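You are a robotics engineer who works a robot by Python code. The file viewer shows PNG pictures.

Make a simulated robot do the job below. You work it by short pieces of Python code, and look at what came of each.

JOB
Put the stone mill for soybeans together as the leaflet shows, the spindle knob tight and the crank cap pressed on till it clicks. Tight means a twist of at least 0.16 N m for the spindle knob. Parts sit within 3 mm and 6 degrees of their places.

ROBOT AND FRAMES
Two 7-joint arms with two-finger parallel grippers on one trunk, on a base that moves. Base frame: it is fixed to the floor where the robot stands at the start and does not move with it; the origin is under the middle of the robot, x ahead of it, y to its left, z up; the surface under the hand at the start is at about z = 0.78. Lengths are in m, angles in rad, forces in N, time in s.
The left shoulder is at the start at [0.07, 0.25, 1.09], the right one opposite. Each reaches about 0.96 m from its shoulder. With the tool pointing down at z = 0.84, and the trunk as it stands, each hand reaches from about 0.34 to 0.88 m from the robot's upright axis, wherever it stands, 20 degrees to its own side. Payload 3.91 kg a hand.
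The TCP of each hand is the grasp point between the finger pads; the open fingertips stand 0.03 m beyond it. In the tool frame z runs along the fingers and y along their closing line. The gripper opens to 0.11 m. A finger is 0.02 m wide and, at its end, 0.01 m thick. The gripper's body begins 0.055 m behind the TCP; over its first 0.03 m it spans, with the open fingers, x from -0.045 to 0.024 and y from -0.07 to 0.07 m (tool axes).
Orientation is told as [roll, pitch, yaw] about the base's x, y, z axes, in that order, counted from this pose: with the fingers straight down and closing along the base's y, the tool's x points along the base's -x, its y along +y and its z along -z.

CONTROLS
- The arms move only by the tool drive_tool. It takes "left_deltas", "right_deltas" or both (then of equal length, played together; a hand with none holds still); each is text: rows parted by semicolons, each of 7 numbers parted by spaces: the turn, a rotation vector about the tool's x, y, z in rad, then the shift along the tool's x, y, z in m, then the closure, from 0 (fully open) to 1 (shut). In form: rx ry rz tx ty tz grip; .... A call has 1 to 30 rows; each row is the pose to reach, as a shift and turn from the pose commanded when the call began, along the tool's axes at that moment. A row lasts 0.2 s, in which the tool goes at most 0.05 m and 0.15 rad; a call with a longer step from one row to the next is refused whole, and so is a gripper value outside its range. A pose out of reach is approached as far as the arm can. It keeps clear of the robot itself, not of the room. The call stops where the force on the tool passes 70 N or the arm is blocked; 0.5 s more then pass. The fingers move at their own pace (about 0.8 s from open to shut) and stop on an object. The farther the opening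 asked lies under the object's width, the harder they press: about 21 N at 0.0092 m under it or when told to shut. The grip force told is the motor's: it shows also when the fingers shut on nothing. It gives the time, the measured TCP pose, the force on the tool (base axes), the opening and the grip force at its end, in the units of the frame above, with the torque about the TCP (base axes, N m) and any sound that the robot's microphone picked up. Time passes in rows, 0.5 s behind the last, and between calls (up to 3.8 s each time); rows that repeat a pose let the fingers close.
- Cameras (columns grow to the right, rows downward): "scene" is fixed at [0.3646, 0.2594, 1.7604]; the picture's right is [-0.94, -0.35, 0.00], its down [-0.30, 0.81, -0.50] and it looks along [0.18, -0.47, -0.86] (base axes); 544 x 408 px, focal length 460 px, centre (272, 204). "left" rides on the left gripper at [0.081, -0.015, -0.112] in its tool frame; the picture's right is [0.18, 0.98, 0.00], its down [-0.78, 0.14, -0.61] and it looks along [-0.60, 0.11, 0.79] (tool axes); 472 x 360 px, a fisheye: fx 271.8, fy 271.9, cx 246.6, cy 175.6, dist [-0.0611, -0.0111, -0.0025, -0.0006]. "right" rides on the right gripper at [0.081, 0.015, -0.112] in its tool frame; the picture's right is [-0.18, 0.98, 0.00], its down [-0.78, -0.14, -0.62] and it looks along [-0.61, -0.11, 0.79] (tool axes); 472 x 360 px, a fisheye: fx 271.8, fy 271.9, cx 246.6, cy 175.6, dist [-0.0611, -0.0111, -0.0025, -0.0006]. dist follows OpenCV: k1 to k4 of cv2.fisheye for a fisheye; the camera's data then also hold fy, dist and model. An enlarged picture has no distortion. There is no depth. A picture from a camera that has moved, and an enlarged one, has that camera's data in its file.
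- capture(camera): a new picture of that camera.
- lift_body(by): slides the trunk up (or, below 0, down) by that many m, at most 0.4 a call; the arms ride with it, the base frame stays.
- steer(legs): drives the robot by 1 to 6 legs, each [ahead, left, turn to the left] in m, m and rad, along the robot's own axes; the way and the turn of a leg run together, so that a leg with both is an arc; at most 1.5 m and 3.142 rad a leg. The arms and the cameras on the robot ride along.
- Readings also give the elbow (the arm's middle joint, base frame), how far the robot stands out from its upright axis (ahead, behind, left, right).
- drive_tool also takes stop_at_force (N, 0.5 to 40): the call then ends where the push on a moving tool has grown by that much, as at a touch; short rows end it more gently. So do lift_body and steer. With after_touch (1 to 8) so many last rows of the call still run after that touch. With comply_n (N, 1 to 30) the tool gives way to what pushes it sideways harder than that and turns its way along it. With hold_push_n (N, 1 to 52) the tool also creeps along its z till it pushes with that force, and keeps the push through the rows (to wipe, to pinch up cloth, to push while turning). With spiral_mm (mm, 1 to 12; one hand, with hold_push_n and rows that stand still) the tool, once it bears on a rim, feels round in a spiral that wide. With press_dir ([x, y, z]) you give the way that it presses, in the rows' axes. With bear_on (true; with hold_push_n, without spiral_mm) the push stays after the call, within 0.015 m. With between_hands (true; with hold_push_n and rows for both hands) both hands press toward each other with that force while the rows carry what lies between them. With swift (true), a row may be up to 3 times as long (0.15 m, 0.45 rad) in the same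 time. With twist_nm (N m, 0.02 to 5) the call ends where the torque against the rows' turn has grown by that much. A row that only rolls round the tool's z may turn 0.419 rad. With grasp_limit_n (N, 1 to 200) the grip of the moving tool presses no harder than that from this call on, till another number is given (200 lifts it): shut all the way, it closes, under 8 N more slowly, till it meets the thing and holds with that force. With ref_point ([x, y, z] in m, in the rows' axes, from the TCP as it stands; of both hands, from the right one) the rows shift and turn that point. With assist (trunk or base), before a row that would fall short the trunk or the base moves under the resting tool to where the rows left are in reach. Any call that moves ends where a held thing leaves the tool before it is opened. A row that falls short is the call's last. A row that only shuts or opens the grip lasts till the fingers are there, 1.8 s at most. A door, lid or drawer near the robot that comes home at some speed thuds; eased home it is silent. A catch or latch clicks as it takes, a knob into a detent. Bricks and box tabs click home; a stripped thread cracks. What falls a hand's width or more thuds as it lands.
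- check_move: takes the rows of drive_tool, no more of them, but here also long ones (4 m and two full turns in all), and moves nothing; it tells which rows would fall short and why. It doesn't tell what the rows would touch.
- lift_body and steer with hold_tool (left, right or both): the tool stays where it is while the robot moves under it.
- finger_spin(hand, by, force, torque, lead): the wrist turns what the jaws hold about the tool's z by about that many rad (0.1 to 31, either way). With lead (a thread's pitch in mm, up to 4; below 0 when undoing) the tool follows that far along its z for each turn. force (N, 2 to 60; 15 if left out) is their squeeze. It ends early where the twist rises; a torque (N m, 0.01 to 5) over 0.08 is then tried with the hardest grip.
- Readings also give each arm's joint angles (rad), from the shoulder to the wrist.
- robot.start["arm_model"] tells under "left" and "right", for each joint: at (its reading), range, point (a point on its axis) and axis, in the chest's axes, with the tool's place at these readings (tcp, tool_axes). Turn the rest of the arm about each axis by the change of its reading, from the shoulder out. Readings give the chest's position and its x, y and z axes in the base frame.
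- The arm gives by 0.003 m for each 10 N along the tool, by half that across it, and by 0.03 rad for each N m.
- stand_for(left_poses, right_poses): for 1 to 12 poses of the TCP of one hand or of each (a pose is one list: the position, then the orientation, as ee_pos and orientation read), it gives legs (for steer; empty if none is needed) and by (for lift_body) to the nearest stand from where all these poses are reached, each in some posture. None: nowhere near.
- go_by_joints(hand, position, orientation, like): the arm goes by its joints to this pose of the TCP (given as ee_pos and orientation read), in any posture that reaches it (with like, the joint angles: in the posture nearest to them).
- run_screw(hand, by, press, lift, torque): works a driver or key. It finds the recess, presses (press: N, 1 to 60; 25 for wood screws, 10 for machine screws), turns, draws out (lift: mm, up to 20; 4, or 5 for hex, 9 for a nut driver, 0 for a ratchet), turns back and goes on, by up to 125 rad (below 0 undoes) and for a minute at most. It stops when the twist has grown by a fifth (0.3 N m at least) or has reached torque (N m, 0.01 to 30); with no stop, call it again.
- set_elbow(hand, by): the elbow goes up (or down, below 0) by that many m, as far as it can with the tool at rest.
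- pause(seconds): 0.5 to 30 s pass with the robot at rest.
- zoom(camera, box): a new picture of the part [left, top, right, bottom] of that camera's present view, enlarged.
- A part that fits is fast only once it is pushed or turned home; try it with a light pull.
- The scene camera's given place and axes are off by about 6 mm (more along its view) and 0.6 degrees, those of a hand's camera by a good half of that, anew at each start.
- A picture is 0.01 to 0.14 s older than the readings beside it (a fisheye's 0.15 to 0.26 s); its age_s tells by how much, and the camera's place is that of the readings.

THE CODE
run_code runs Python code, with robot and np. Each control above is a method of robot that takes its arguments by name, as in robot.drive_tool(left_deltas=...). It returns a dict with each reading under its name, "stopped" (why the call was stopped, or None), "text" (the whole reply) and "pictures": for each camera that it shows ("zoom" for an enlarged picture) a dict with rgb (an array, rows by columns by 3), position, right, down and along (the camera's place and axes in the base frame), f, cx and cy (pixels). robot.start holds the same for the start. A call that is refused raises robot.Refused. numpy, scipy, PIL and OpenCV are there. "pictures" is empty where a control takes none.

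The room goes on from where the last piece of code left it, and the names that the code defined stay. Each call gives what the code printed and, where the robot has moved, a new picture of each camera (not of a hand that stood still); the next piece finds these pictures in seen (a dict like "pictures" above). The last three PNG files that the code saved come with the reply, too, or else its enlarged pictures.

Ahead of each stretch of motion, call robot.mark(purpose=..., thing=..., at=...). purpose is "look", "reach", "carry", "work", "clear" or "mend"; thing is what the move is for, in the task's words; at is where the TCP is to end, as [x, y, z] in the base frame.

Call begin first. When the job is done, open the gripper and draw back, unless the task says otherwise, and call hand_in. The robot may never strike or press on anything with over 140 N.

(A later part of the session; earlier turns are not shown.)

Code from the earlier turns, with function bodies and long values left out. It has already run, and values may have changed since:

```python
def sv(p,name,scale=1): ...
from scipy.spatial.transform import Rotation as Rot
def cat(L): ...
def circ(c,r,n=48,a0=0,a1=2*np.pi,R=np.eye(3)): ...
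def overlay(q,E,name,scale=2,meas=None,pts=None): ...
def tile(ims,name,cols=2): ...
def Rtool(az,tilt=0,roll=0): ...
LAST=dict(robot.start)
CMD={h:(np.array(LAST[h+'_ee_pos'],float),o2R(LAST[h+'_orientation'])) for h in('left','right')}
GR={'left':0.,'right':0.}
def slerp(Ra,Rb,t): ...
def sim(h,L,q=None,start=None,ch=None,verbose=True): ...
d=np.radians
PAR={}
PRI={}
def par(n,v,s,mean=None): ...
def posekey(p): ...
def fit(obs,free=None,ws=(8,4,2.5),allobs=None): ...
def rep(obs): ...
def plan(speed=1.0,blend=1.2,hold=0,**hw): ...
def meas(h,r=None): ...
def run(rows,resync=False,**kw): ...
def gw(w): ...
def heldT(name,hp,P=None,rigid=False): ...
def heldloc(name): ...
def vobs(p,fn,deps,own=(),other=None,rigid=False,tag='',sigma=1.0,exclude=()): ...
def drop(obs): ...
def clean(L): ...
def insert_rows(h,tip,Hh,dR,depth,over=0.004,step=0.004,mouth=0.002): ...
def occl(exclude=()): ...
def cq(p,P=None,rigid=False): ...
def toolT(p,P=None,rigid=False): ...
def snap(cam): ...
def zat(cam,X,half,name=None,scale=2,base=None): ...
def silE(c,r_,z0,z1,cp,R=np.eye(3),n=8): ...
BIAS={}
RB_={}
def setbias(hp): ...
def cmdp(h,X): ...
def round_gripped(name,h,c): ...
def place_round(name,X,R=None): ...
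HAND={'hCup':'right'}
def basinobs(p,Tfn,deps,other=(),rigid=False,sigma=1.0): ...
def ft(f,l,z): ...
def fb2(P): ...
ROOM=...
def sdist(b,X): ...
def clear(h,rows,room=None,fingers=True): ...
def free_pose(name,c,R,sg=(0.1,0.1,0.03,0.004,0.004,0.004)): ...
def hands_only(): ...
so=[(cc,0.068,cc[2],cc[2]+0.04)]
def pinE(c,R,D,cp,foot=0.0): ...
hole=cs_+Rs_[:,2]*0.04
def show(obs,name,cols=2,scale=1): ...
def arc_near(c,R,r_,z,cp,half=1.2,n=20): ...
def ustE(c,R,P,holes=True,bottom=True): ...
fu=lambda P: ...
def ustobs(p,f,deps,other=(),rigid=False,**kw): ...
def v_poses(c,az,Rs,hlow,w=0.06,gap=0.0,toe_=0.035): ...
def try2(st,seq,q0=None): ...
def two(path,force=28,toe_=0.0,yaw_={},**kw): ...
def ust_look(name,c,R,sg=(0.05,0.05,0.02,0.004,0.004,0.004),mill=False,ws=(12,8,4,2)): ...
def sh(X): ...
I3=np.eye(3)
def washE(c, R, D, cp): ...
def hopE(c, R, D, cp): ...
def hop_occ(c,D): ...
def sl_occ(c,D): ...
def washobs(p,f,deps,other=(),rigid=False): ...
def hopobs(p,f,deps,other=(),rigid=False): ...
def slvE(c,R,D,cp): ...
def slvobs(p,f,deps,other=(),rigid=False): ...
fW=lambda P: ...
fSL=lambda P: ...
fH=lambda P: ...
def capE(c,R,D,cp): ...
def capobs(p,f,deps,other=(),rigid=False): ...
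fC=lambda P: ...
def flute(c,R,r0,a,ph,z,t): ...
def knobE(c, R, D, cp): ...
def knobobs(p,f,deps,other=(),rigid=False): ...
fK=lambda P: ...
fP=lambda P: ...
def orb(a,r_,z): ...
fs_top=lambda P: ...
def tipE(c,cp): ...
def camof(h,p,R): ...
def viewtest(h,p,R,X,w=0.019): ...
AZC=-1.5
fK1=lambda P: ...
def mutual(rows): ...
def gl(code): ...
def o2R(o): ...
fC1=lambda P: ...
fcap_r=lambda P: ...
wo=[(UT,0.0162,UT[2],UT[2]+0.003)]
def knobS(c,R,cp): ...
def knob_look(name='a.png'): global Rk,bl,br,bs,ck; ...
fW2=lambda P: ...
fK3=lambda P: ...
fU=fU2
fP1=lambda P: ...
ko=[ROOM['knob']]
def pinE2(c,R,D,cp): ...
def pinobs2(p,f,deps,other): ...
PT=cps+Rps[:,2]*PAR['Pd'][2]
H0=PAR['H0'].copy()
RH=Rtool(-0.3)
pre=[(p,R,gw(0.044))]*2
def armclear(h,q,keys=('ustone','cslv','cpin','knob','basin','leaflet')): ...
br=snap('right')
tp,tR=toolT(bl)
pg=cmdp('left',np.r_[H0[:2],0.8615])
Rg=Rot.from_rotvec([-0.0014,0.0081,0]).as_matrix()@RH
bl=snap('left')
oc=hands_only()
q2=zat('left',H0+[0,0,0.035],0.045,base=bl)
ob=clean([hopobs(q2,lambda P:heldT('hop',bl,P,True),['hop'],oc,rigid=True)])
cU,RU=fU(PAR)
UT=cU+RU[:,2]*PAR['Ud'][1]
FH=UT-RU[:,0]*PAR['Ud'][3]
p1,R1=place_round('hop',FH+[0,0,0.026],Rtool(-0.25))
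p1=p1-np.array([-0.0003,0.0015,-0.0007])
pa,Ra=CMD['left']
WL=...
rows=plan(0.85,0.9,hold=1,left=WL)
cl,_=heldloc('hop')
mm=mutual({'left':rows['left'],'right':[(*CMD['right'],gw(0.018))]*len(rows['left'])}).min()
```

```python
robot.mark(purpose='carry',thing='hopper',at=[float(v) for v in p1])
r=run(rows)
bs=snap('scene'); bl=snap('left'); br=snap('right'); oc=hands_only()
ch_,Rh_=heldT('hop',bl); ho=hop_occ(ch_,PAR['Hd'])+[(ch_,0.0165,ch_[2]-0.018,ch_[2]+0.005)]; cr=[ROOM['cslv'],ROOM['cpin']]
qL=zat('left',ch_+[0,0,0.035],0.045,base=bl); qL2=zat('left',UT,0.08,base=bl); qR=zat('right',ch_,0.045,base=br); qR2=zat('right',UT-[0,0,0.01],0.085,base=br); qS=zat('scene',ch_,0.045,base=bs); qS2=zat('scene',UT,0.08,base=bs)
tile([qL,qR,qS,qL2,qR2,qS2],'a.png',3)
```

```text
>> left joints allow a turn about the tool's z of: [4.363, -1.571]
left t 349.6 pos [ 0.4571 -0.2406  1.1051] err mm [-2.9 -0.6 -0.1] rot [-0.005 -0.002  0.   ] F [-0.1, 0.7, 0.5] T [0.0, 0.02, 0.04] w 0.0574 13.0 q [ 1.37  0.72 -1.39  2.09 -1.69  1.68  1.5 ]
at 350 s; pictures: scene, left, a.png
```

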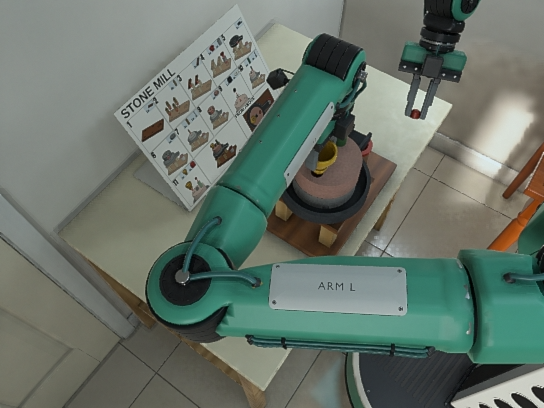

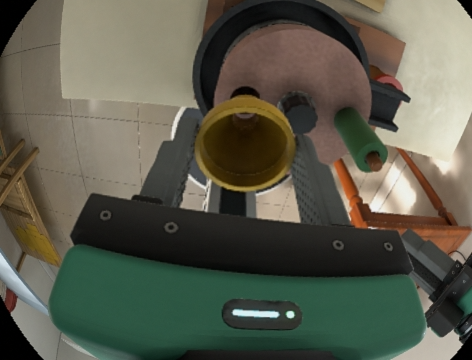

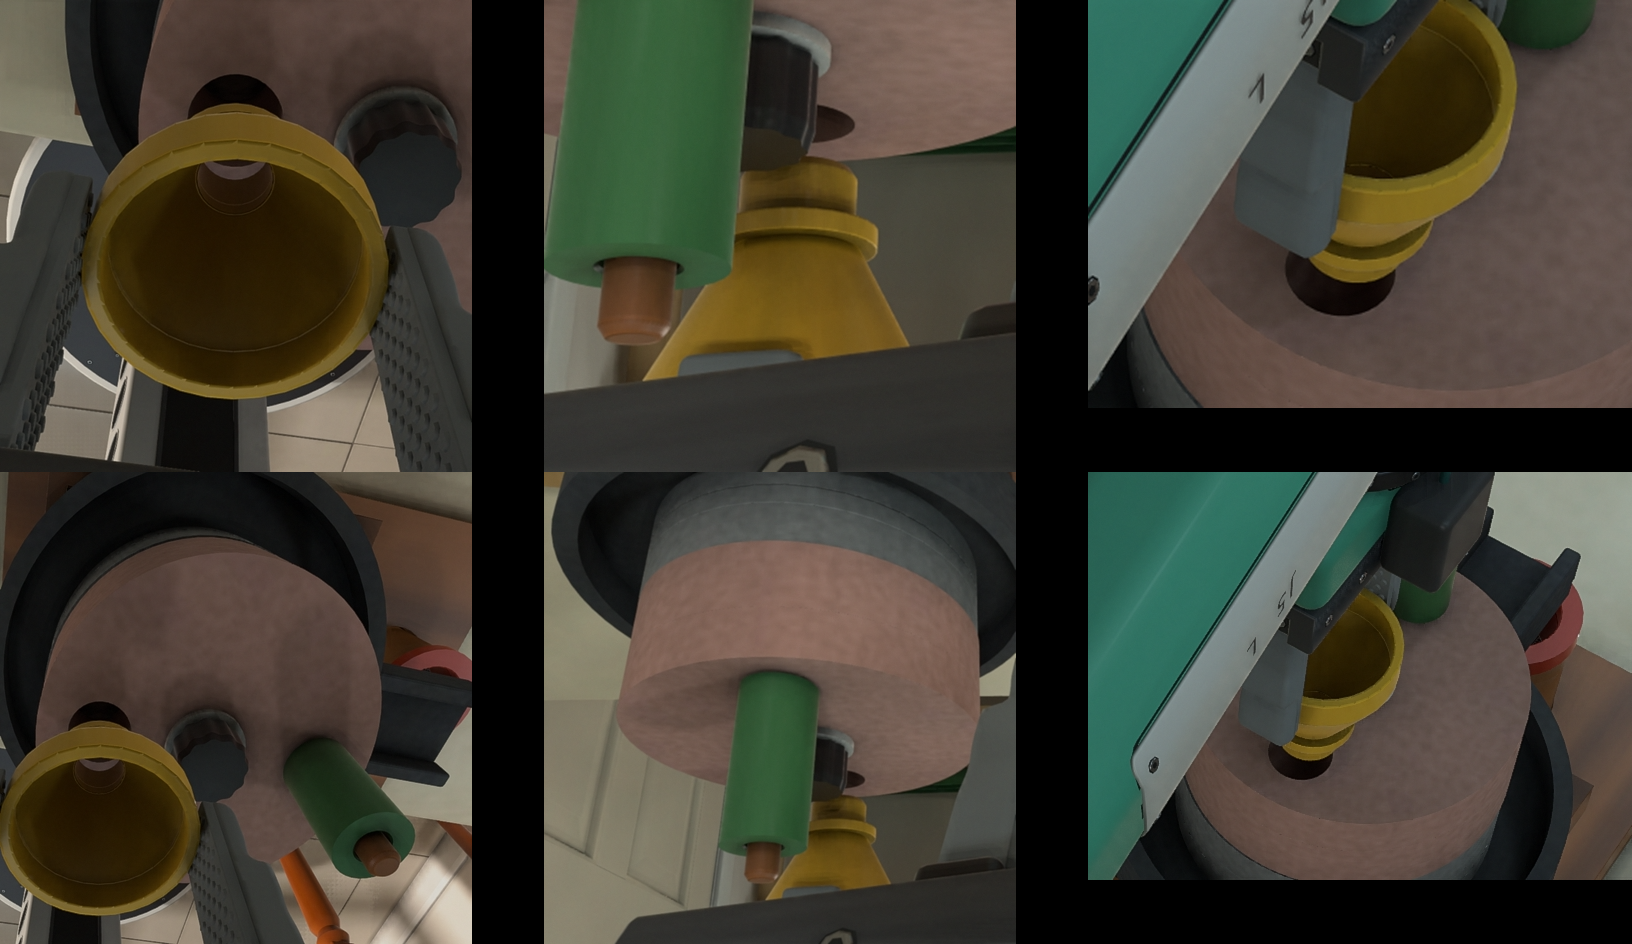

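```python
obU=clean([ustobs(q,fU,['us_g'],occl()+ko+wo+ho+cr) for q in(qS2,)]+[ustobs(q,fU,['us_g'],oc+ko+wo+ho+cr) for q in(qL2,qR2)])
def fholeobs(q,other): return vobs(q,lambda P:circ(fU(P)[0]+fU(P)[1]@[-P['Ud'][3],0,P['Ud'][1]],P['Ud'][4],48),['us_g','Ud'],other=other,tag='fh')
obU+=clean([fholeobs(q,oc+ko+ho+cr) for q in(qL,qS,qR)])
fit(obU,free=[posekey(bl),posekey(br),'us_g'],ws=(12,6,3)); rep(obU); print(PAR[posekey(bl)],PAR['us_g'],heldT('hop',bl)[0])
par('St',[0.012,0.011],[0.0005,0.003])
def stemobs(q,other):
    cp=cq(q)['position']
    def fn(P):
        c,R=heldT('hop',bl,P); return cat([silE(c,P['St'][0],-P['St'][1],-0.003,cp,R,n=6),silE(c,P['Hd'][4],0,0.004,cp,R,n=4),arc_near(c,R,P['Hd'][4],0,cp,1.3,16),arc_near(c,R,P['St'][0],-P['St'][1],cp,1.3,14)])
    return vobs(q,fn,['hop','St','Hd',posekey(bl)],other=other,tag='stem')
ob=clean([hopobs(qL,lambda P:heldT('hop',bl,P,True),['hop'],oc,rigid=True),hopobs(qS,lambda P:heldT('hop',bl,P),['hop',posekey(bl)],occl()),stemobs(qR,oc+ko+cr),stemobs(qS,oc)])
sd=fit(ob,free=['hop','St',posekey(bl),posekey(br)],ws=(10,6,4,2.5),allobs=ob+obU); rep(ob+obU); drop(ob+obU)
cU,RU=fU(PAR); UT=cU+RU[:,2]*PAR['Ud'][1]; SQ=UT+RU[:,0]*PAR['Ud'][5]; FH=UT-RU[:,0]*PAR['Ud'][3]
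ch_,Rh_=heldT('hop',bl); print(PAR['hop'],PAR['St'],ch_,Rh_[:,2],'hole',FH)
show(ob+obU[3:],'a.png',3)
```

```text
ust scene 36 med|r| 0.19 | ust left 52 med|r| 0.12 | ust right 71 med|r| 0.17 | fh scene 4 med|r| 0.16 | fh right 8 med|r| 0.11 | 
[-0.0003 -0.0008 -0.0002 -0.0013 -0.0001  0.0003] [-0.0003 -0.0001 -0.0001 -0.0001 -0.0002  0.0001] [ 0.457  -0.2377  1.0396]
hop left 124 med|r| 0.32 | hop scene 5 med|r| 0.79 | stem right 28 med|r| 0.12 | stem scene 29 med|r| 0.30 | ust scene 36 med|r| 0.19 | ust left 52 med|r| 0.32 | ust right 71 med|r| 0.18 | fh scene 4 med|r| 0.16 | fh right 8 med|r| 0.11 | 
[-0.0033 -0.0006  0.     -0.0009  0.      0.0003] [0.0118 0.0114] [ 0.4567 -0.2381  1.0397] [-0.0024  0.0087  1.    ] hole [ 0.4588 -0.2382  1.0145]
at 350 s; pictures: a.png
```

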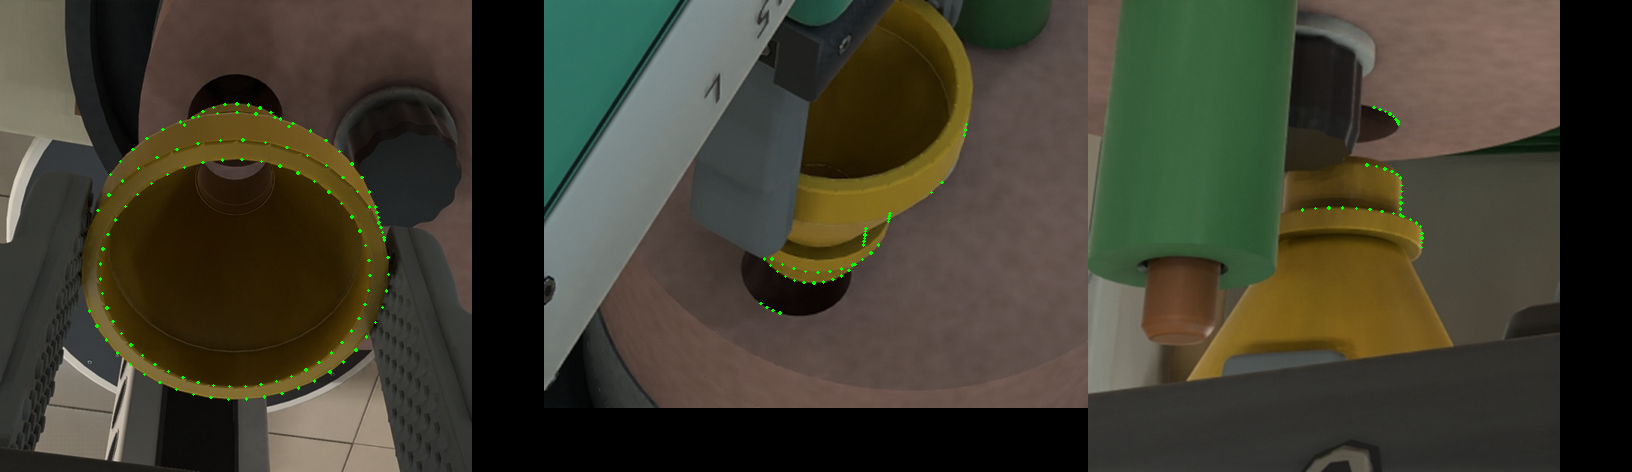

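```python
dR=Rot.from_rotvec(np.cross(Rh_[:,2],[0,0,1.])).as_matrix(); bot=ch_-Rh_[:,2]*0.013
rows=insert_rows('left',bot,FH,dR,0.013,over=0.004,step=0.003,mouth=0.006)
robot.mark(purpose='carry',thing='hopper',at=[float(v) for v in rows[-1][0]+[0,0,0.004]])
r=run({'left':rows},stop_at_force=7.0)
bs=snap('scene'); bl=snap('left'); br=snap('right'); ch_,Rh_=heldT('hop',bl); print(ch_-FH)
tile([zat('left',FH+[0,0,0.03],0.045,base=bl),zat('right',FH+[0,0,0.015],0.04,base=br),zat('scene',FH+[0,0,0.02],0.04,base=bs)],'a.png',3)
```

```text
>> left joints allow a turn about the tool's z of: [4.363, -1.571] / stopped in row 9 (left hand): the force on the tool changed by as much as was asked; the commanded pose now lies on the row's line, as far along as the tool got
left t 352.2 pos [ 0.4612 -0.2388  1.0795] err mm [-1.   1.6  3.5] rot [-0.011 -0.004  0.   ] F [0.5, -0.5, 0.4] T [0.02, -0.02, 0.02] w 0.0574 12.6 q [ 1.35  0.73 -1.44  2.08 -1.73  1.63  1.49]
STOPPED stopped in row 9 (left hand): the force on the tool changed by as much as was asked; the commanded pose now lies on the row's line, as far along as the tool got
[ 0.0008 -0.0014  0.0004]
at 352 s; pictures: scene, left, a.png
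```

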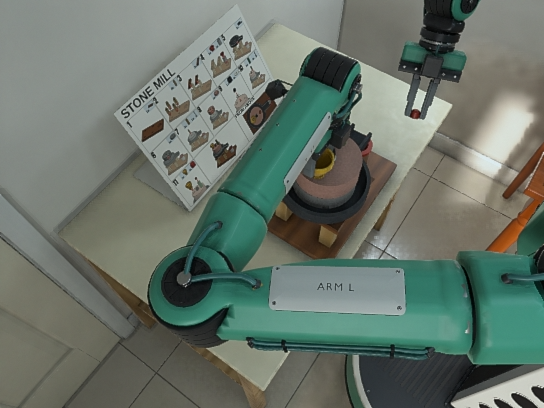

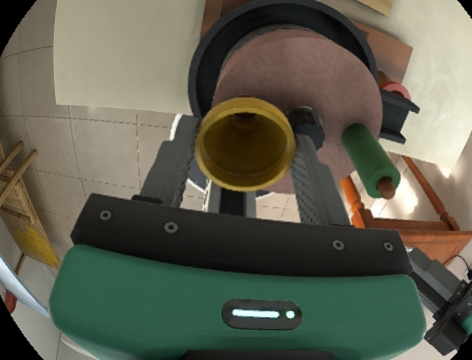

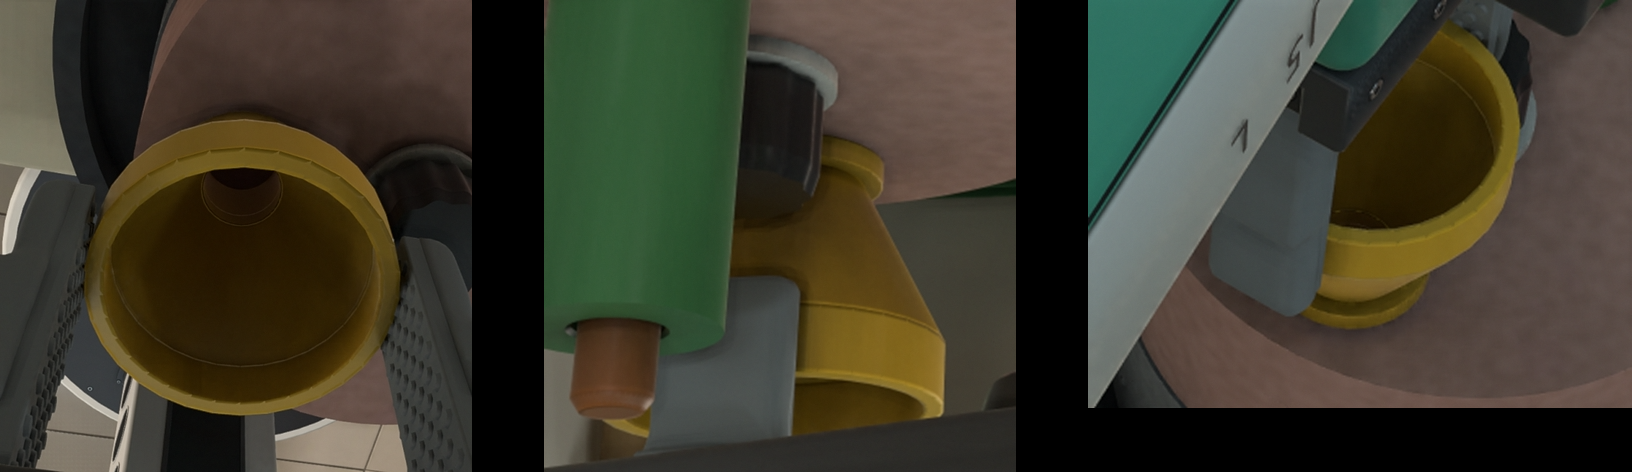

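```python
ROOM['chop']=(FH.copy(),0.029,1.03,1.0632)
Xs=[PT,PT-[0,0,0.012],PT+[0,0,0.02],UT+[0,0,0.02],FH+[0,0,0.045]]
for az,rad,z,tl,azc in [(0.45,0.19,1.13,25,-0.25),(0.55,0.19,1.13,25,-0.25),(0.55,0.2,1.14,30,-0.25),(0.65,0.2,1.14,30,-0.2),(0.7,0.2,1.13,25,-0.1),(0.6,0.2,1.11,30,-0.2)]:
    R=Rtool(azc+np.pi,d(tl),np.pi); p=orb(az,rad,z); print(az,rad,z,tl,azc,p); viewtest('left',p,R,Xs,0.07); sim('left',[(p,R)])
```

```text
0.45 0.19 1.13 25 -0.25 [ 0.6201 -0.1965  1.13  ]
[[368.0, 211.0], [367.0, 202.0], [370.0, 227.0], [332.0, 170.0], [300.0, 184.0]] [False  True False False  True] elev 19.0 dist 0.342
[ 0.62  -0.197  1.13 ] [ 1.74  0.64 -1.88  1.36 -1.07  1.69  0.83] err 0.000 elbow [0.51 0.1  1.36]
0.55 0.19 1.13 25 -0.25 [ 0.6109 -0.1799  1.13  ]
[[383.0, 209.0], [382.0, 199.0], [385.0, 224.0], [346.0, 167.0], [315.0, 181.0]] [ True  True False False False] elev 19.0 dist 0.34
[ 0.611 -0.18   1.13 ] [ 1.75  0.69 -1.88  1.42 -1.08  1.69  0.84] err 0.000 elbow [0.51 0.12 1.36]
0.55 0.2 1.14 30 -0.25 [ 0.6195 -0.1746  1.14  ]
[[385.0, 193.0], [384.0, 184.0], [386.0, 209.0], [351.0, 151.0], [320.0, 164.0]] [ True  True  True  True False] elev 18.0 dist 0.353
[ 0.619 -0.175  1.14 ] [ 1.77  0.66 -1.94  1.33 -0.99  1.75  0.78] err 0.000 elbow [0.51 0.1  1.37]
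0.65 0.2 1.14 30 -0.2 [ 0.6082 -0.1581  1.14  ]
[[391.0, 193.0], [390.0, 184.0], [393.0, 208.0], [358.0, 150.0], [329.0, 162.0]] [ True  True  True  True False] elev 18.0 dist 0.354
[ 0.608 -0.158  1.14 ] [ 1.77  0.72 -1.92  1.41 -1.    1.74  0.85] err 0.000 elbow [0.5  0.13 1.37]
0.7 0.2 1.13 25 -0.1 [ 0.6019 -0.1503  1.13  ]
[[381.0, 213.0], [380.0, 204.0], [383.0, 228.0], [349.0, 170.0], [321.0, 182.0]] [ True  True False False False] elev 19.0 dist 0.355
[ 0.602 -0.15   1.13 ] [ 1.73  0.8  -1.84  1.51 -1.09  1.67  0.98] err 0.000 elbow [0.5  0.16 1.35]
0.6 0.2 1.11 30 -0.2 [ 0.614  -0.1663  1.11  ]
[[386.0, 217.0], [385.0, 208.0], [386.0, 233.0], [352.0, 173.0], [321.0, 188.0]] [ True  True False  True False] elev 14.0 dist 0.347
[ 0.614 -0.166  1.11 ] [ 1.7   0.7  -1.9   1.37 -1.03  1.71  0.83] err 0.000 elbow [0.51 0.12 1.35]
at 352 s; pictures: none, as the robot has not moved
```

```python
# cap in the right hand, checked again in its own camera
br=snap('right'); oc=hands_only(); cc,Rcc=heldT('cap',br); q1=zat('right',cc+Rcc[:,2]*0.008,0.02,base=br)
ob=clean([capobs(q1,lambda P:heldT('cap',br,P,True),['cap'],oc,rigid=True)]); fit(ob,free=['cap'],ws=(10,6,3)); rep(ob); drop(ob); print(heldloc('cap')[0],heldloc('cap')[1][:,2])
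PL_=orb(0.6,0.2,1.14); RL_=Rtool(-0.22+np.pi,d(30),np.pi)
p,R=CMD['left']; pr_,Rr_=CMD['right']
pre={'left':[(p,R,gw(0.072))]*2,'right':[(pr_,Rr_,1.0)]*2}; GR['left']=gw(0.072)
p1,R1=place_round('cap',PT+[0,0,0.008],Rtool(AZC)); p1=p1-np.array([0.0005,0.0015,0.0005])
WL=[(p+[0.002,0.001,0.04],R,gw(0.072)),(p+[0.06,0.035,0.065],slerp(R,RL_,0.35),gw(0.075)),(PL_,RL_,gw(0.08))]
WR=[(pr_+[0.03,0.01,0.045],slerp(Rr_,R1,0.35)),(p1+[-0.022,-0.022,0.02],slerp(Rr_,R1,0.9)),(p1,R1)]
rl=plan(0.9,0.9,left=WL)['left']; rr_=plan(0.7,0.9,hold=1,right=WR)['right']
lag=4; rr_=[(pr_,Rr_,1.0)]*lag+rr_; n_=max(len(rl),len(rr_)); rl+= [rl[-1]]*(n_-len(rl)); rr_+=[rr_[-1]]*(n_-len(rr_))
rows={'left':rl,'right':rr_}; clear('left',rl); clear('right',rr_); mm=mutual(rows); print(mm); sim('right',WR)
cl,_=heldloc('cap'); print(np.round([p_+R_@cl for p_,R_,g in rr_],3))
rows={h:pre[h]+rows[h] for h in rows}
robot.mark(purpose='carry',thing='crank cap (right hand); the left hand lets go of the hopper and draws back',at=[float(v) for v in p1])
if mm.min()>0.04: r=run(rows)
```

```text
cap right 59 med|r| 0.45 | 
[0.0021 0.0006 0.0333] [-0.0137 -0.0098 -0.9999]
left 13 rows; clearance {'ustone': (0.044, 0), 'knob': (0.021, 0), 'cpin': (0.032, 0), 'cslv': (0.026, 0), 'chop': (0.008, 0)}
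right 13 rows; clearance {'knob': (0.062, 11), 'cpin': (0.01, 11), 'cslv': (0.022, 12), 'chop': (0.058, 11)}
[0.119 0.123 0.151 0.186 0.212 0.227 0.229 0.207 0.175 0.144 0.122 0.114 0.114]
[ 0.345 -0.404  1.135] [ 1.61  0.64 -1.62  2.08  1.79 -1.25 -0.65] err 0.000 elbow [ 0.14 -0.77  1.33]
[ 0.416 -0.347  1.145] [ 1.72  0.31 -1.68  1.84  1.71 -1.41 -0.53] err 0.000 elbow [ 0.24 -0.68  1.37]
[ 0.438 -0.325  1.125] [ 1.7   0.21 -1.71  1.75  1.68 -1.41 -0.52] err 0.000 elbow [ 0.26 -0.65  1.36]
[[ 0.314 -0.4    1.06 ]
 [ 0.314 -0.4    1.06 ]
 [ 0.314 -0.4    1.06 ]
 [ 0.314 -0.4    1.06 ]
 [ 0.318 -0.399  1.067]
 [ 0.332 -0.397  1.085]
 [ 0.35  -0.391  1.102]
 [ 0.372 -0.377  1.106]
 [ 0.395 -0.361  1.109]
 [ 0.417 -0.346  1.108]
 [ 0.433 -0.332  1.097]
 [ 0.438 -0.327  1.092]
 [ 0.438 -0.327  1.092]]
>> left joints allow a turn about the tool's z of: [3.84, -2.443] / right joints allow a turn about the tool's z of: [4.014, -2.443]
left t 356.2 pos [ 0.6123 -0.1675  1.1396] err mm [-1.7 -1.2 -0.4] rot [ 0.005 -0.003  0.001] F [0.8, -0.1, -0.7] T [-0.03, 0.02, 0.06] w 0.0792 0.0 q [ 1.58  0.73 -1.6   1.4  -1.16  1.88  0.91]
right t 356.2 pos [ 0.436  -0.3251  1.1245] err mm [-2.   0.3 -0.8] rot [ 0.001  0.006 -0.002] F [-0.1, 0.1, -0.6] T [0.01, -0.01, 0.01] w 0.018 20.8 q [ 1.83  0.18 -1.85  1.76  1.78 -1.28 -0.52]
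at 356 s; pictures: scene, right, left, 905_zoom.png
```

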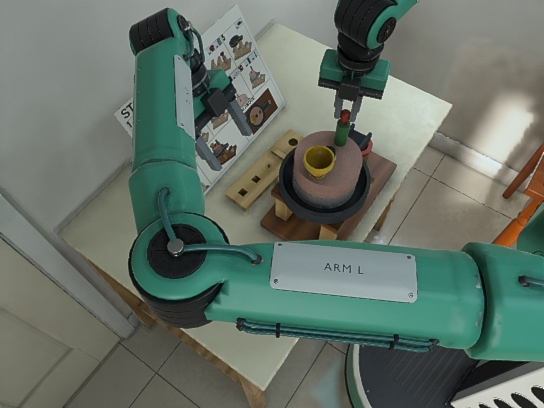

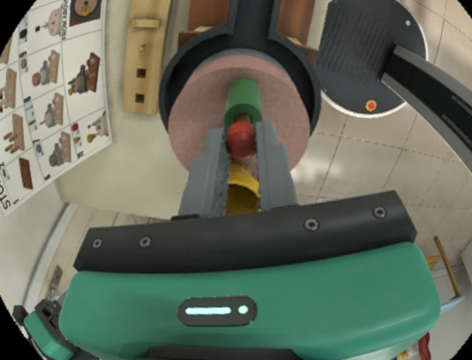

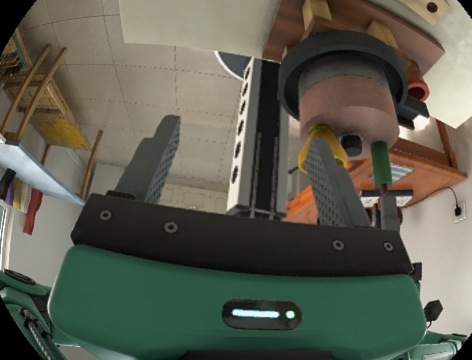

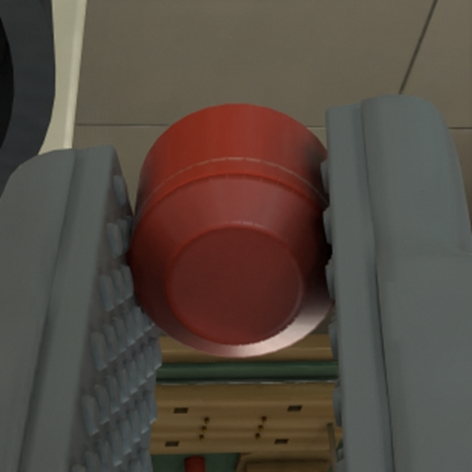

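```python
bs=snap('scene'); bl=snap('left'); br=snap('right'); oc=hands_only()
cc,Rcc=heldT('cap',br); co=[(cc,0.0096,cc[2],cc[2]+0.0155)]; hs_=hop_occ(FH,PAR['Hd'])
qR=zat('right',PT+[0,0,0.003],0.026,base=br); qR2=zat('right',UT,0.08,base=br); qL=zat('left',PT,0.028,base=bl); qL2=zat('left',UT-[0,0,0.01],0.085,base=bl); qS=zat('scene',PT,0.026,base=bs); qS2=zat('scene',UT,0.08,base=bs)
obU=clean([ustobs(q,fU,['us_g'],oc+ko+wo+hs_+cr+co) for q in(qL2,qR2,qS2)])
fit(obU,free=[posekey(bl),posekey(br),'us_g'],ws=(12,6,3)); rep(obU); print(PAR[posekey(br)],PAR['us_g'],heldT('cap',br)[0])
fsl=free_pose('slv_s',SQ+[0,0,0.0003],I3,(0.008,0.008,0.0001,0.001,0.001,0.0005))
par('PT',PT,[0.001,0.001,0.0006])
def ptobs(q,other):
    cp=cq(q)['position']; return vobs(q,lambda P:cat([silE(P['PT'],0.005,-0.0105,-0.002,cp,n=8),arc_near(P['PT'],I3,0.0037,0,2*P['PT']-cp,1.2,10)]),['PT'],other=other,tag='pt')
ob=clean([capobs(qR,lambda P:heldT('cap',br,P,True),['cap'],oc,rigid=True)]+[capobs(q,lambda P:heldT('cap',br,P),['cap',posekey(br)],oc) for q in(qL,qS)]+[slvobs(q,fsl,['slv_s'],oc+co+[ROOM['cpin']]) for q in(qR,qL,qS)]+[ptobs(q,oc+co) for q in(qR,qL,qS)])
sd=fit(ob,free=['cap','slv_s','PT',posekey(bl),posekey(br)],ws=(14,9,5,2.5),allobs=ob+obU); rep(ob+obU); drop(ob+obU)
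cc,Rcc=heldT('cap',br); print('cap',cc,Rcc[:,2],heldloc('cap')[0],'pin top',PAR['PT'],sd['PT'],'sleeve top',fsl(PAR)[0]+fsl(PAR)[1][:,2]*0.058)
show(ob,'a.png',3)
```

```text
ust left 70 med|r| 0.15 | ust right 62 med|r| 0.35 | ust scene 77 med|r| 0.16 | 
[-0.001   0.0005  0.0001  0.0007  0.0009  0.0019] [ 0.0015 -0.0006  0.0156 -0.0001 -0.0002 -0.0001] [ 0.4386 -0.3258  1.0926]
cap right 60 med|r| 0.79 | cap left 10 med|r| 0.13 | cap scene 63 med|r| 1.12 | slv right 39 med|r| 0.33 | slv left 43 med|r| 0.16 | slv scene 39 med|r| 0.30 | pt left 26 med|r| 0.22 | pt scene 16 med|r| 0.28 | ust left 70 med|r| 0.14 | ust right 62 med|r| 0.22 | ust scene 77 med|r| 0.16 | 
cap [ 0.4384 -0.325   1.0914] [ 0.005  -0.0057  1.    ] [0.0017 0.0006 0.034 ] pin top [ 0.4382 -0.3254  1.0844] [0.     0.0001 0.0001] sleeve top [ 0.4382 -0.3257  1.0732]
at 356 s; pictures: a.png
```

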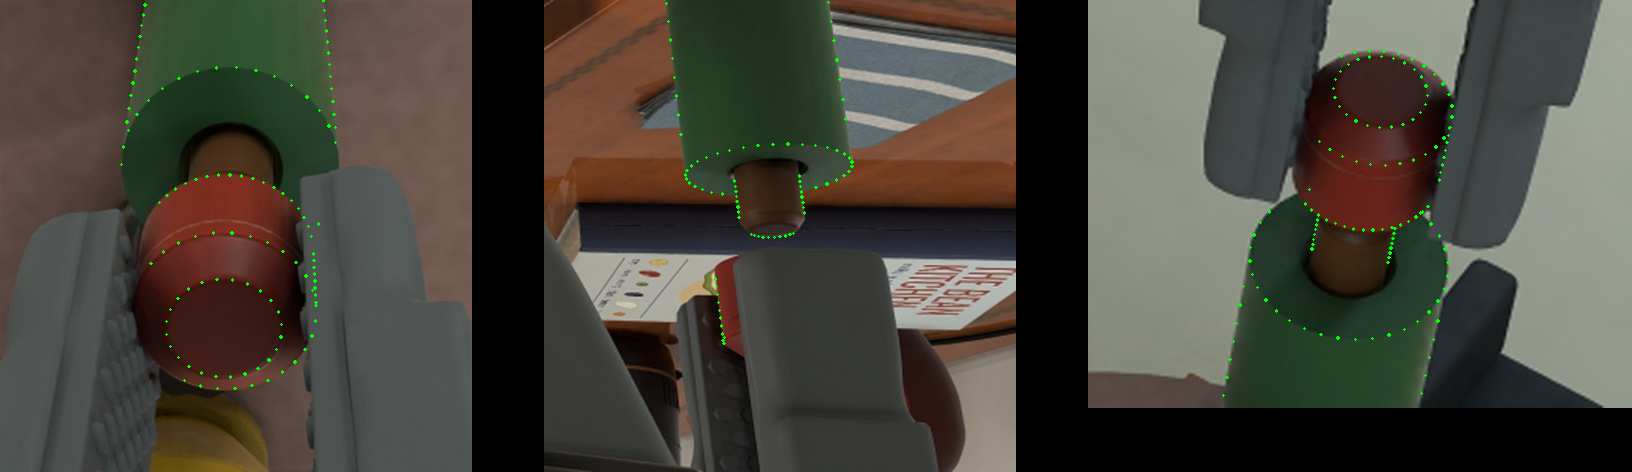

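```python
PT=PAR['PT'].copy(); dR=Rot.from_rotvec(np.cross(Rcc[:,2],[0,0,1.])).as_matrix()
rows=insert_rows('right',cc,PT+[-0.0005,0,0],dR,0.0105,over=0.001,step=0.0015,mouth=0.003)
robot.mark(purpose='carry',thing='crank cap',at=[float(v) for v in rows[6][0]])
r=run({'right':rows},stop_at_force=5.0)
def cap_look():
    global bs,bl,br,cc,Rcc
    bs=snap('scene'); bl=snap('left'); br=snap('right'); oc=hands_only(); cc,Rcc=heldT('cap',br); co=[(cc,0.0096,cc[2],cc[2]+0.0155)]
    qR=zat('right',PT-[0,0,0.003],0.026,base=br); qL=zat('left',PT-[0,0,0.004],0.026,base=bl); qS=zat('scene',PT-[0,0,0.004],0.026,base=bs); qR2=zat('right',UT,0.08,base=br)
    ob=clean([ustobs(qR2,fU,['us_g'],oc+ko+wo+hs_+cr+co),slvobs(qR,fsl,['slv_s'],oc+co+[ROOM['cpin']])]); fit(ob,free=[posekey(br)],ws=(12,6,3))
    o2=clean([capobs(qR,lambda P:heldT('cap',br,P,True),['cap'],oc,rigid=True),capobs(qS,lambda P:heldT('cap',br,P),['cap',posekey(br)],oc),slvobs(qL,fsl,['slv_s'],oc+co+[ROOM['cpin']])])
    fit(o2,free=['cap',posekey(br),posekey(bl)],ws=(10,6,3),allobs=ob+o2); rep(ob+o2); drop(ob+o2)
    cc,Rcc=heldT('cap',br); print('cap minus pin top mm',np.round((cc-PT)*1000,1),Rcc[:,2],'in hand',heldloc('cap')[0]); show(o2,'a.png',3)
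cap_look()
```

```text
>> right joints allow a turn about the tool's z of: [4.014, -2.443]
right t 358.7 pos [ 0.4377 -0.3271  1.1089] err mm [ 0.5 -1.5  2.1] rot [-0.006  0.007 -0.002] F [1.0, -0.1, 4.6] T [0.02, -0.03, 0.0] w 0.018 20.9 q [ 1.8   0.17 -1.87  1.76  1.75 -1.27 -0.51]
ust right 66 med|r| 0.33 | slv right 25 med|r| 3.78 | cap right 74 med|r| 0.96 | cap scene 71 med|r| 1.46 | slv left 36 med|r| 0.40 | 
cap minus pin top mm [-1.7 -0.8 -8.7] [ 0.0007 -0.0023  1.    ] in hand [0.0017 0.0005 0.0339]
at 359 s; pictures: scene, right, a.png
```

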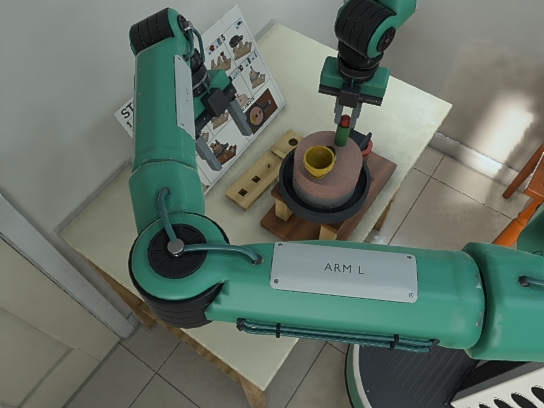

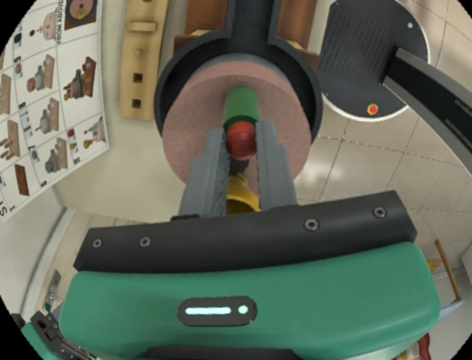

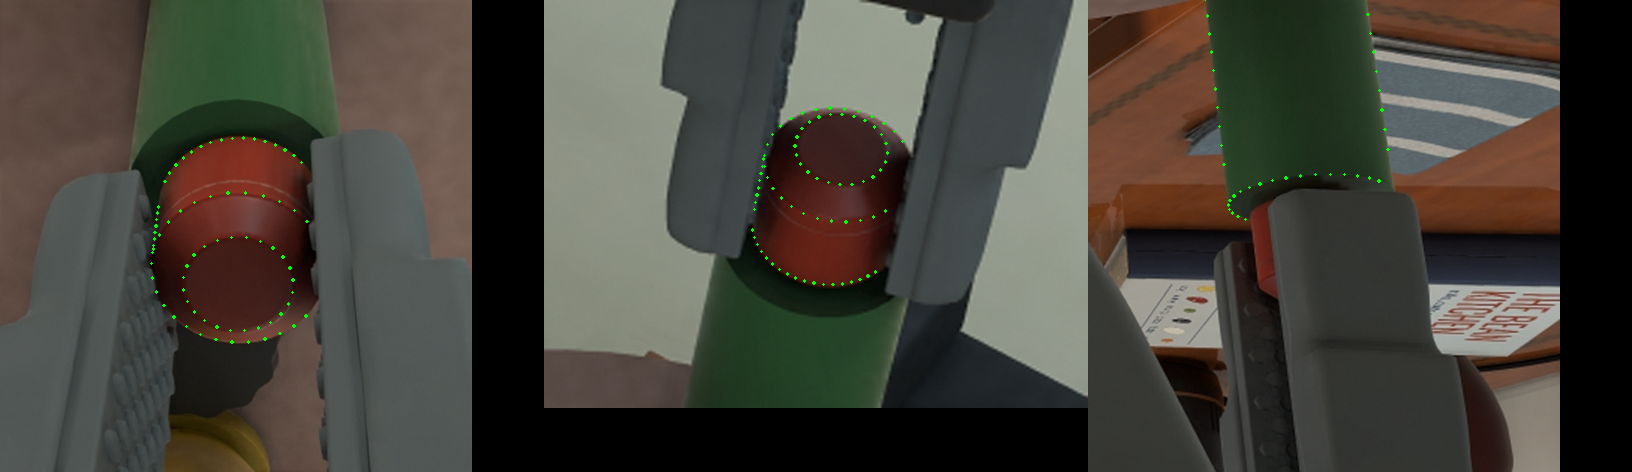

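```python
p,R=CMD['right']
rows=[(p+[0.0008*min(1,k/2),0.0004*min(1,k/2),-0.0012*k],R,1.0) for k in range(1,13)]
robot.mark(purpose='work',thing='crank cap',at=[float(v) for v in meas('right')[0]-[0,0,0.0015]])
r=run({'right':rows},stop_at_force=22.0); print(r['text'])
cap_look()
```

```text
>> right joints allow a turn about the tool's z of: [4.014, -2.443] / heard: snap
right t 361.2 pos [ 0.4384 -0.3264  1.1037] err mm [ 0.4 -1.2 11.3] rot [-0.004  0.001 -0.004] F [-0.9, 0.1, 24.4] T [-0.01, 0.09, -0.01] w 0.018 21.6 q [ 1.79  0.17 -1.87  1.76  1.74 -1.26 -0.52]
time: 361.2
left_ee_pos: [0.6113, -0.1666, 1.1414]
left_orientation: [-0.006, -0.522, 2.926]
left_force: [0.0, -0.7, 0.3]
left_torque: [0.01, -0.03, 0.01]
left_grip_width: 0.0792
left_finger_force: 0.0
left_joint angles: [1.574, 0.724, -1.602, 1.389, -1.162, 1.883, 0.909]
left_elbow: [0.5054, 0.1252, 1.3158]
right_ee_pos: [0.4384, -0.3264, 1.1037]
right_orientation: [-0.011, -0.006, 1.638]
right_force: [-0.9, 0.1, 24.4]
right_torque: [-0.01, 0.09, -0.01]
right_grip_width: 0.018
right_finger_force: 21.6
right_joint angles: [1.792, 0.171, -1.871, 1.758, 1.737, -1.265, -0.515]
right_elbow: [0.261, -0.6382, 1.3985]
right joints allow a turn about the tool's z of: [4.014, -2.443]
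trunk travel left (down, up): [-0.75, 0.19]
robot x, y, heading: [-0.0437, -0.1823, -0.403]
stands out: [0.756, 0.29, 0.575, 0.363]
chest position: [-0.0401, -0.1815, 1.3168]
chest axes: [[0.919, -0.3942, -0.0025], [0.3942, 0.919, -0.0009], [0.0026, -0.0002, 1.0]]
heard: snap
ust right 66 med|r| 0.40 | slv right 26 med|r| 0.46 | cap right 53 med|r| 0.47 | cap scene 57 med|r| 1.07 | slv left 25 med|r| 0.18 | 
cap minus pin top mm [ -0.3  -0.8 -12.2] [0.0008 0.0318 0.9995] in hand [0.0023 0.0007 0.0331]
at 361 s; pictures: scene, right, a.png
```

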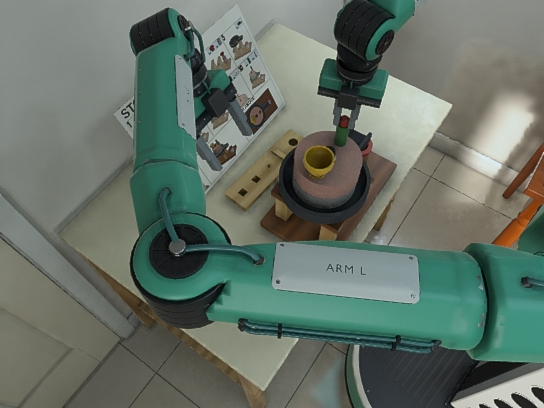

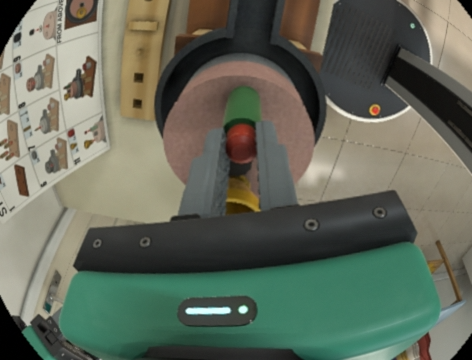

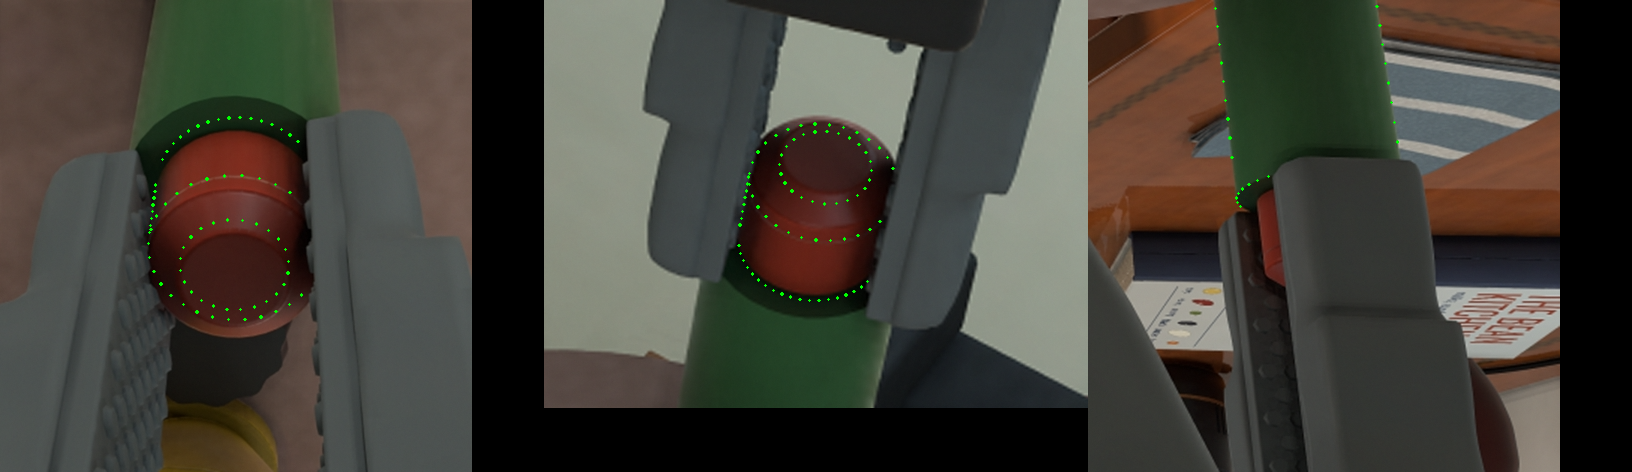

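```python
p,R=CMD['right']; z0=meas('right')[0][2]+0.0003; pz=np.r_[p[:2],z0]
pre=[(p+(pz-p)*0.6,R,1.0),(pz,R,1.0),(pz,R,1.0),(pz,R,gw(0.04)),(pz+[0,0,0.001],R,gw(0.04))]
sav=CMD['right']; CMD['right']=pre[-1][:2]; GR['right']=gw(0.04)
PE=orb(-2.25,0.21,1.14); RE=Rtool(AZC+np.pi,d(25),np.pi)
WR=[(pz+[0,-0.003,0.045],R,gw(0.05)),(pz+[-0.04,-0.055,0.06],slerp(R,RE,0.5),gw(0.065)),(PE,RE,gw(0.08))]
rows=plan(0.8,0.9,hold=1,right=WR)['right']; CMD['right']=sav
ROOM['ccap']=(SQ.copy(),0.0096,1.073,1.091); clear('right',rows); viewtest('right',PE,RE,[PT,UT,FH+[0,0,0.045],SQ],0.08)
robot.mark(purpose='clear',thing='crank cap',at=[float(v) for v in PE])
r=run({'right':pre+rows})
```

```text
right 9 rows; clearance {'ustone': (0.07, 0), 'knob': (0.053, 0), 'cpin': (0.017, 0), 'cslv': (0.014, 0), 'chop': (0.052, 0), 'ccap': (0.012, 0)}
[[139.0, 188.0], [152.0, 155.0], [154.0, 199.0], [146.0, 135.0]] [False  True False  True] elev 24.0 dist 0.297
>> right joints allow a turn about the tool's z of: [4.363, -2.269]
right t 365.2 pos [ 0.316  -0.4442  1.139 ] err mm [-1.1 -1.6 -1. ] rot [-0.003  0.001 -0.005] F [-0.1, -0.3, 0.2] T [0.0, 0.01, 0.02] w 0.0798 0.1 q [ 1.73  0.8  -1.76  2.15  1.92 -1.13 -0.79]
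at 365 s; pictures: scene, right
```

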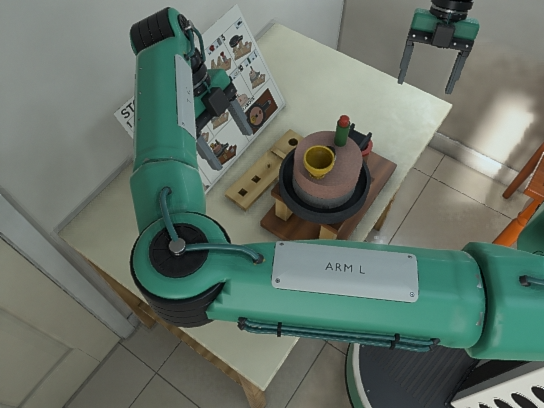

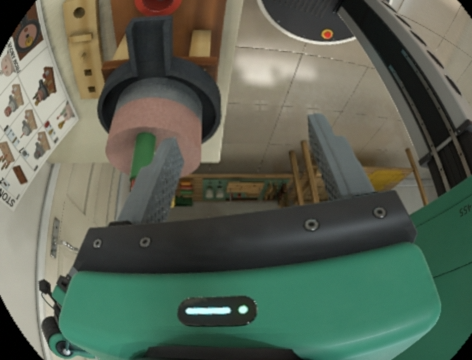

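```python
bs=snap('scene'); bl=snap('left'); br=snap('right'); oc=hands_only()
qL=zat('left',PT-[0,0,0.006],0.026,base=bl); qL2=zat('left',UT-[0,0,0.01],0.085,base=bl); qS=zat('scene',PT-[0,0,0.006],0.026,base=bs); qS2=zat('scene',UT+[0,0,0.015],0.08,base=bs); qR2=zat('right',UT-[0,0,0.01],0.085,base=br)
qSb=zat('scene',hole,0.14,base=bs); qRb=zat('right',hole,0.14,base=br); qLb=zat('left',hole,0.14,base=bl)
co=[ROOM['ccap']]
par('C9',np.r_[PT[:2],1.0742],[0.001,0.001,0.002]); fC9=lambda P:(P['C9'],I3); par('H9',FH,[0.001,0.001,0.001]); fH9=lambda P:(P['H9'],I3)
obU=clean([ustobs(q,fU,['us_g'],oc+ko+wo+hs_+cr+co,**({})) for q in(qL2,qR2,qS2)]+[basinobs(q,fb2,['bas2','B','Bd'],other=oc+so+[ROOM['ustone']]+hs_+cr) for q in(qSb,qRb,qLb)])
fit(obU,free=[posekey(bl),posekey(br)],ws=(10,5,3)); rep(obU)
ob=clean([capobs(q,fC9,['C9'],oc) for q in(qL,qS)]+[slvobs(q,fsl,['slv_s'],oc+co) for q in(qL,qS,qL2,qS2,qR2)]+[hopobs(q,fH9,['H9'],oc+ko) for q in(qS2,qL2)])
sd=fit(ob,free=['C9','slv_s','H9',posekey(bl),posekey(br)],ws=(12,8,4,2.5),allobs=ob+obU); rep(ob); drop(ob+obU)
cs_,Rs_=fsl(PAR); print('cap bottom',PAR['C9'],'sleeve',cs_,Rs_[:,2],'top',cs_[2]+0.058,'hopper',PAR['H9'],'stone top',UT)
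v=cs_-PAR['H9']; print('crank direction minus spout (deg)',np.degrees(np.arctan2(v[1],v[0])-PAR['B'][3]), 'radii',np.linalg.norm((cs_-UT)[:2]),np.linalg.norm((PAR['H9']-UT)[:2]))
show(ob,'a.png',3); show(obU[3:],'b.png',3)
tile([overlay(cq(zat('scene',ft(0,-0.04,0.93),0.17,base=bs)),None,None,1),overlay(cq(zat('left',ft(0,-0.04,0.92),0.2,base=bl)),None,None,1).rotate(180),overlay(cq(zat('scene',ft(0.31,-0.08,0.86),0.13,base=bs)),None,None,1)],'c.png',3)
```

```text
ust left 68 med|r| 0.11 | ust right 74 med|r| 0.29 | ust scene 75 med|r| 0.12 | basin scene 156 med|r| 0.37 | basin right 144 med|r| 0.23 | basin left 151 med|r| 0.22 | 
cap left 83 med|r| 1.41 | cap scene 89 med|r| 0.96 | slv left 37 med|r| 0.27 | slv scene 41 med|r| 0.40 | slv left 55 med|r| 0.40 | slv scene 63 med|r| 0.23 | slv right 33 med|r| 0.69 | hop scene 150 med|r| 0.28 | hop left 72 med|r| 0.29 | 
cap bottom [ 0.4383 -0.325   1.0743] sleeve [ 0.4379 -0.3254  1.015 ] [0.0028 0.0001 1.    ] top 1.0729675845766893 hopper [ 0.459  -0.2383  1.0142] stone top [ 0.4488 -0.2799  1.0146]
crank direction minus spout (deg) 0.6924027036442283 radii 0.046816689228280924 0.04283425118518115
at 365 s; pictures: a.png, b.png, c.png
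```

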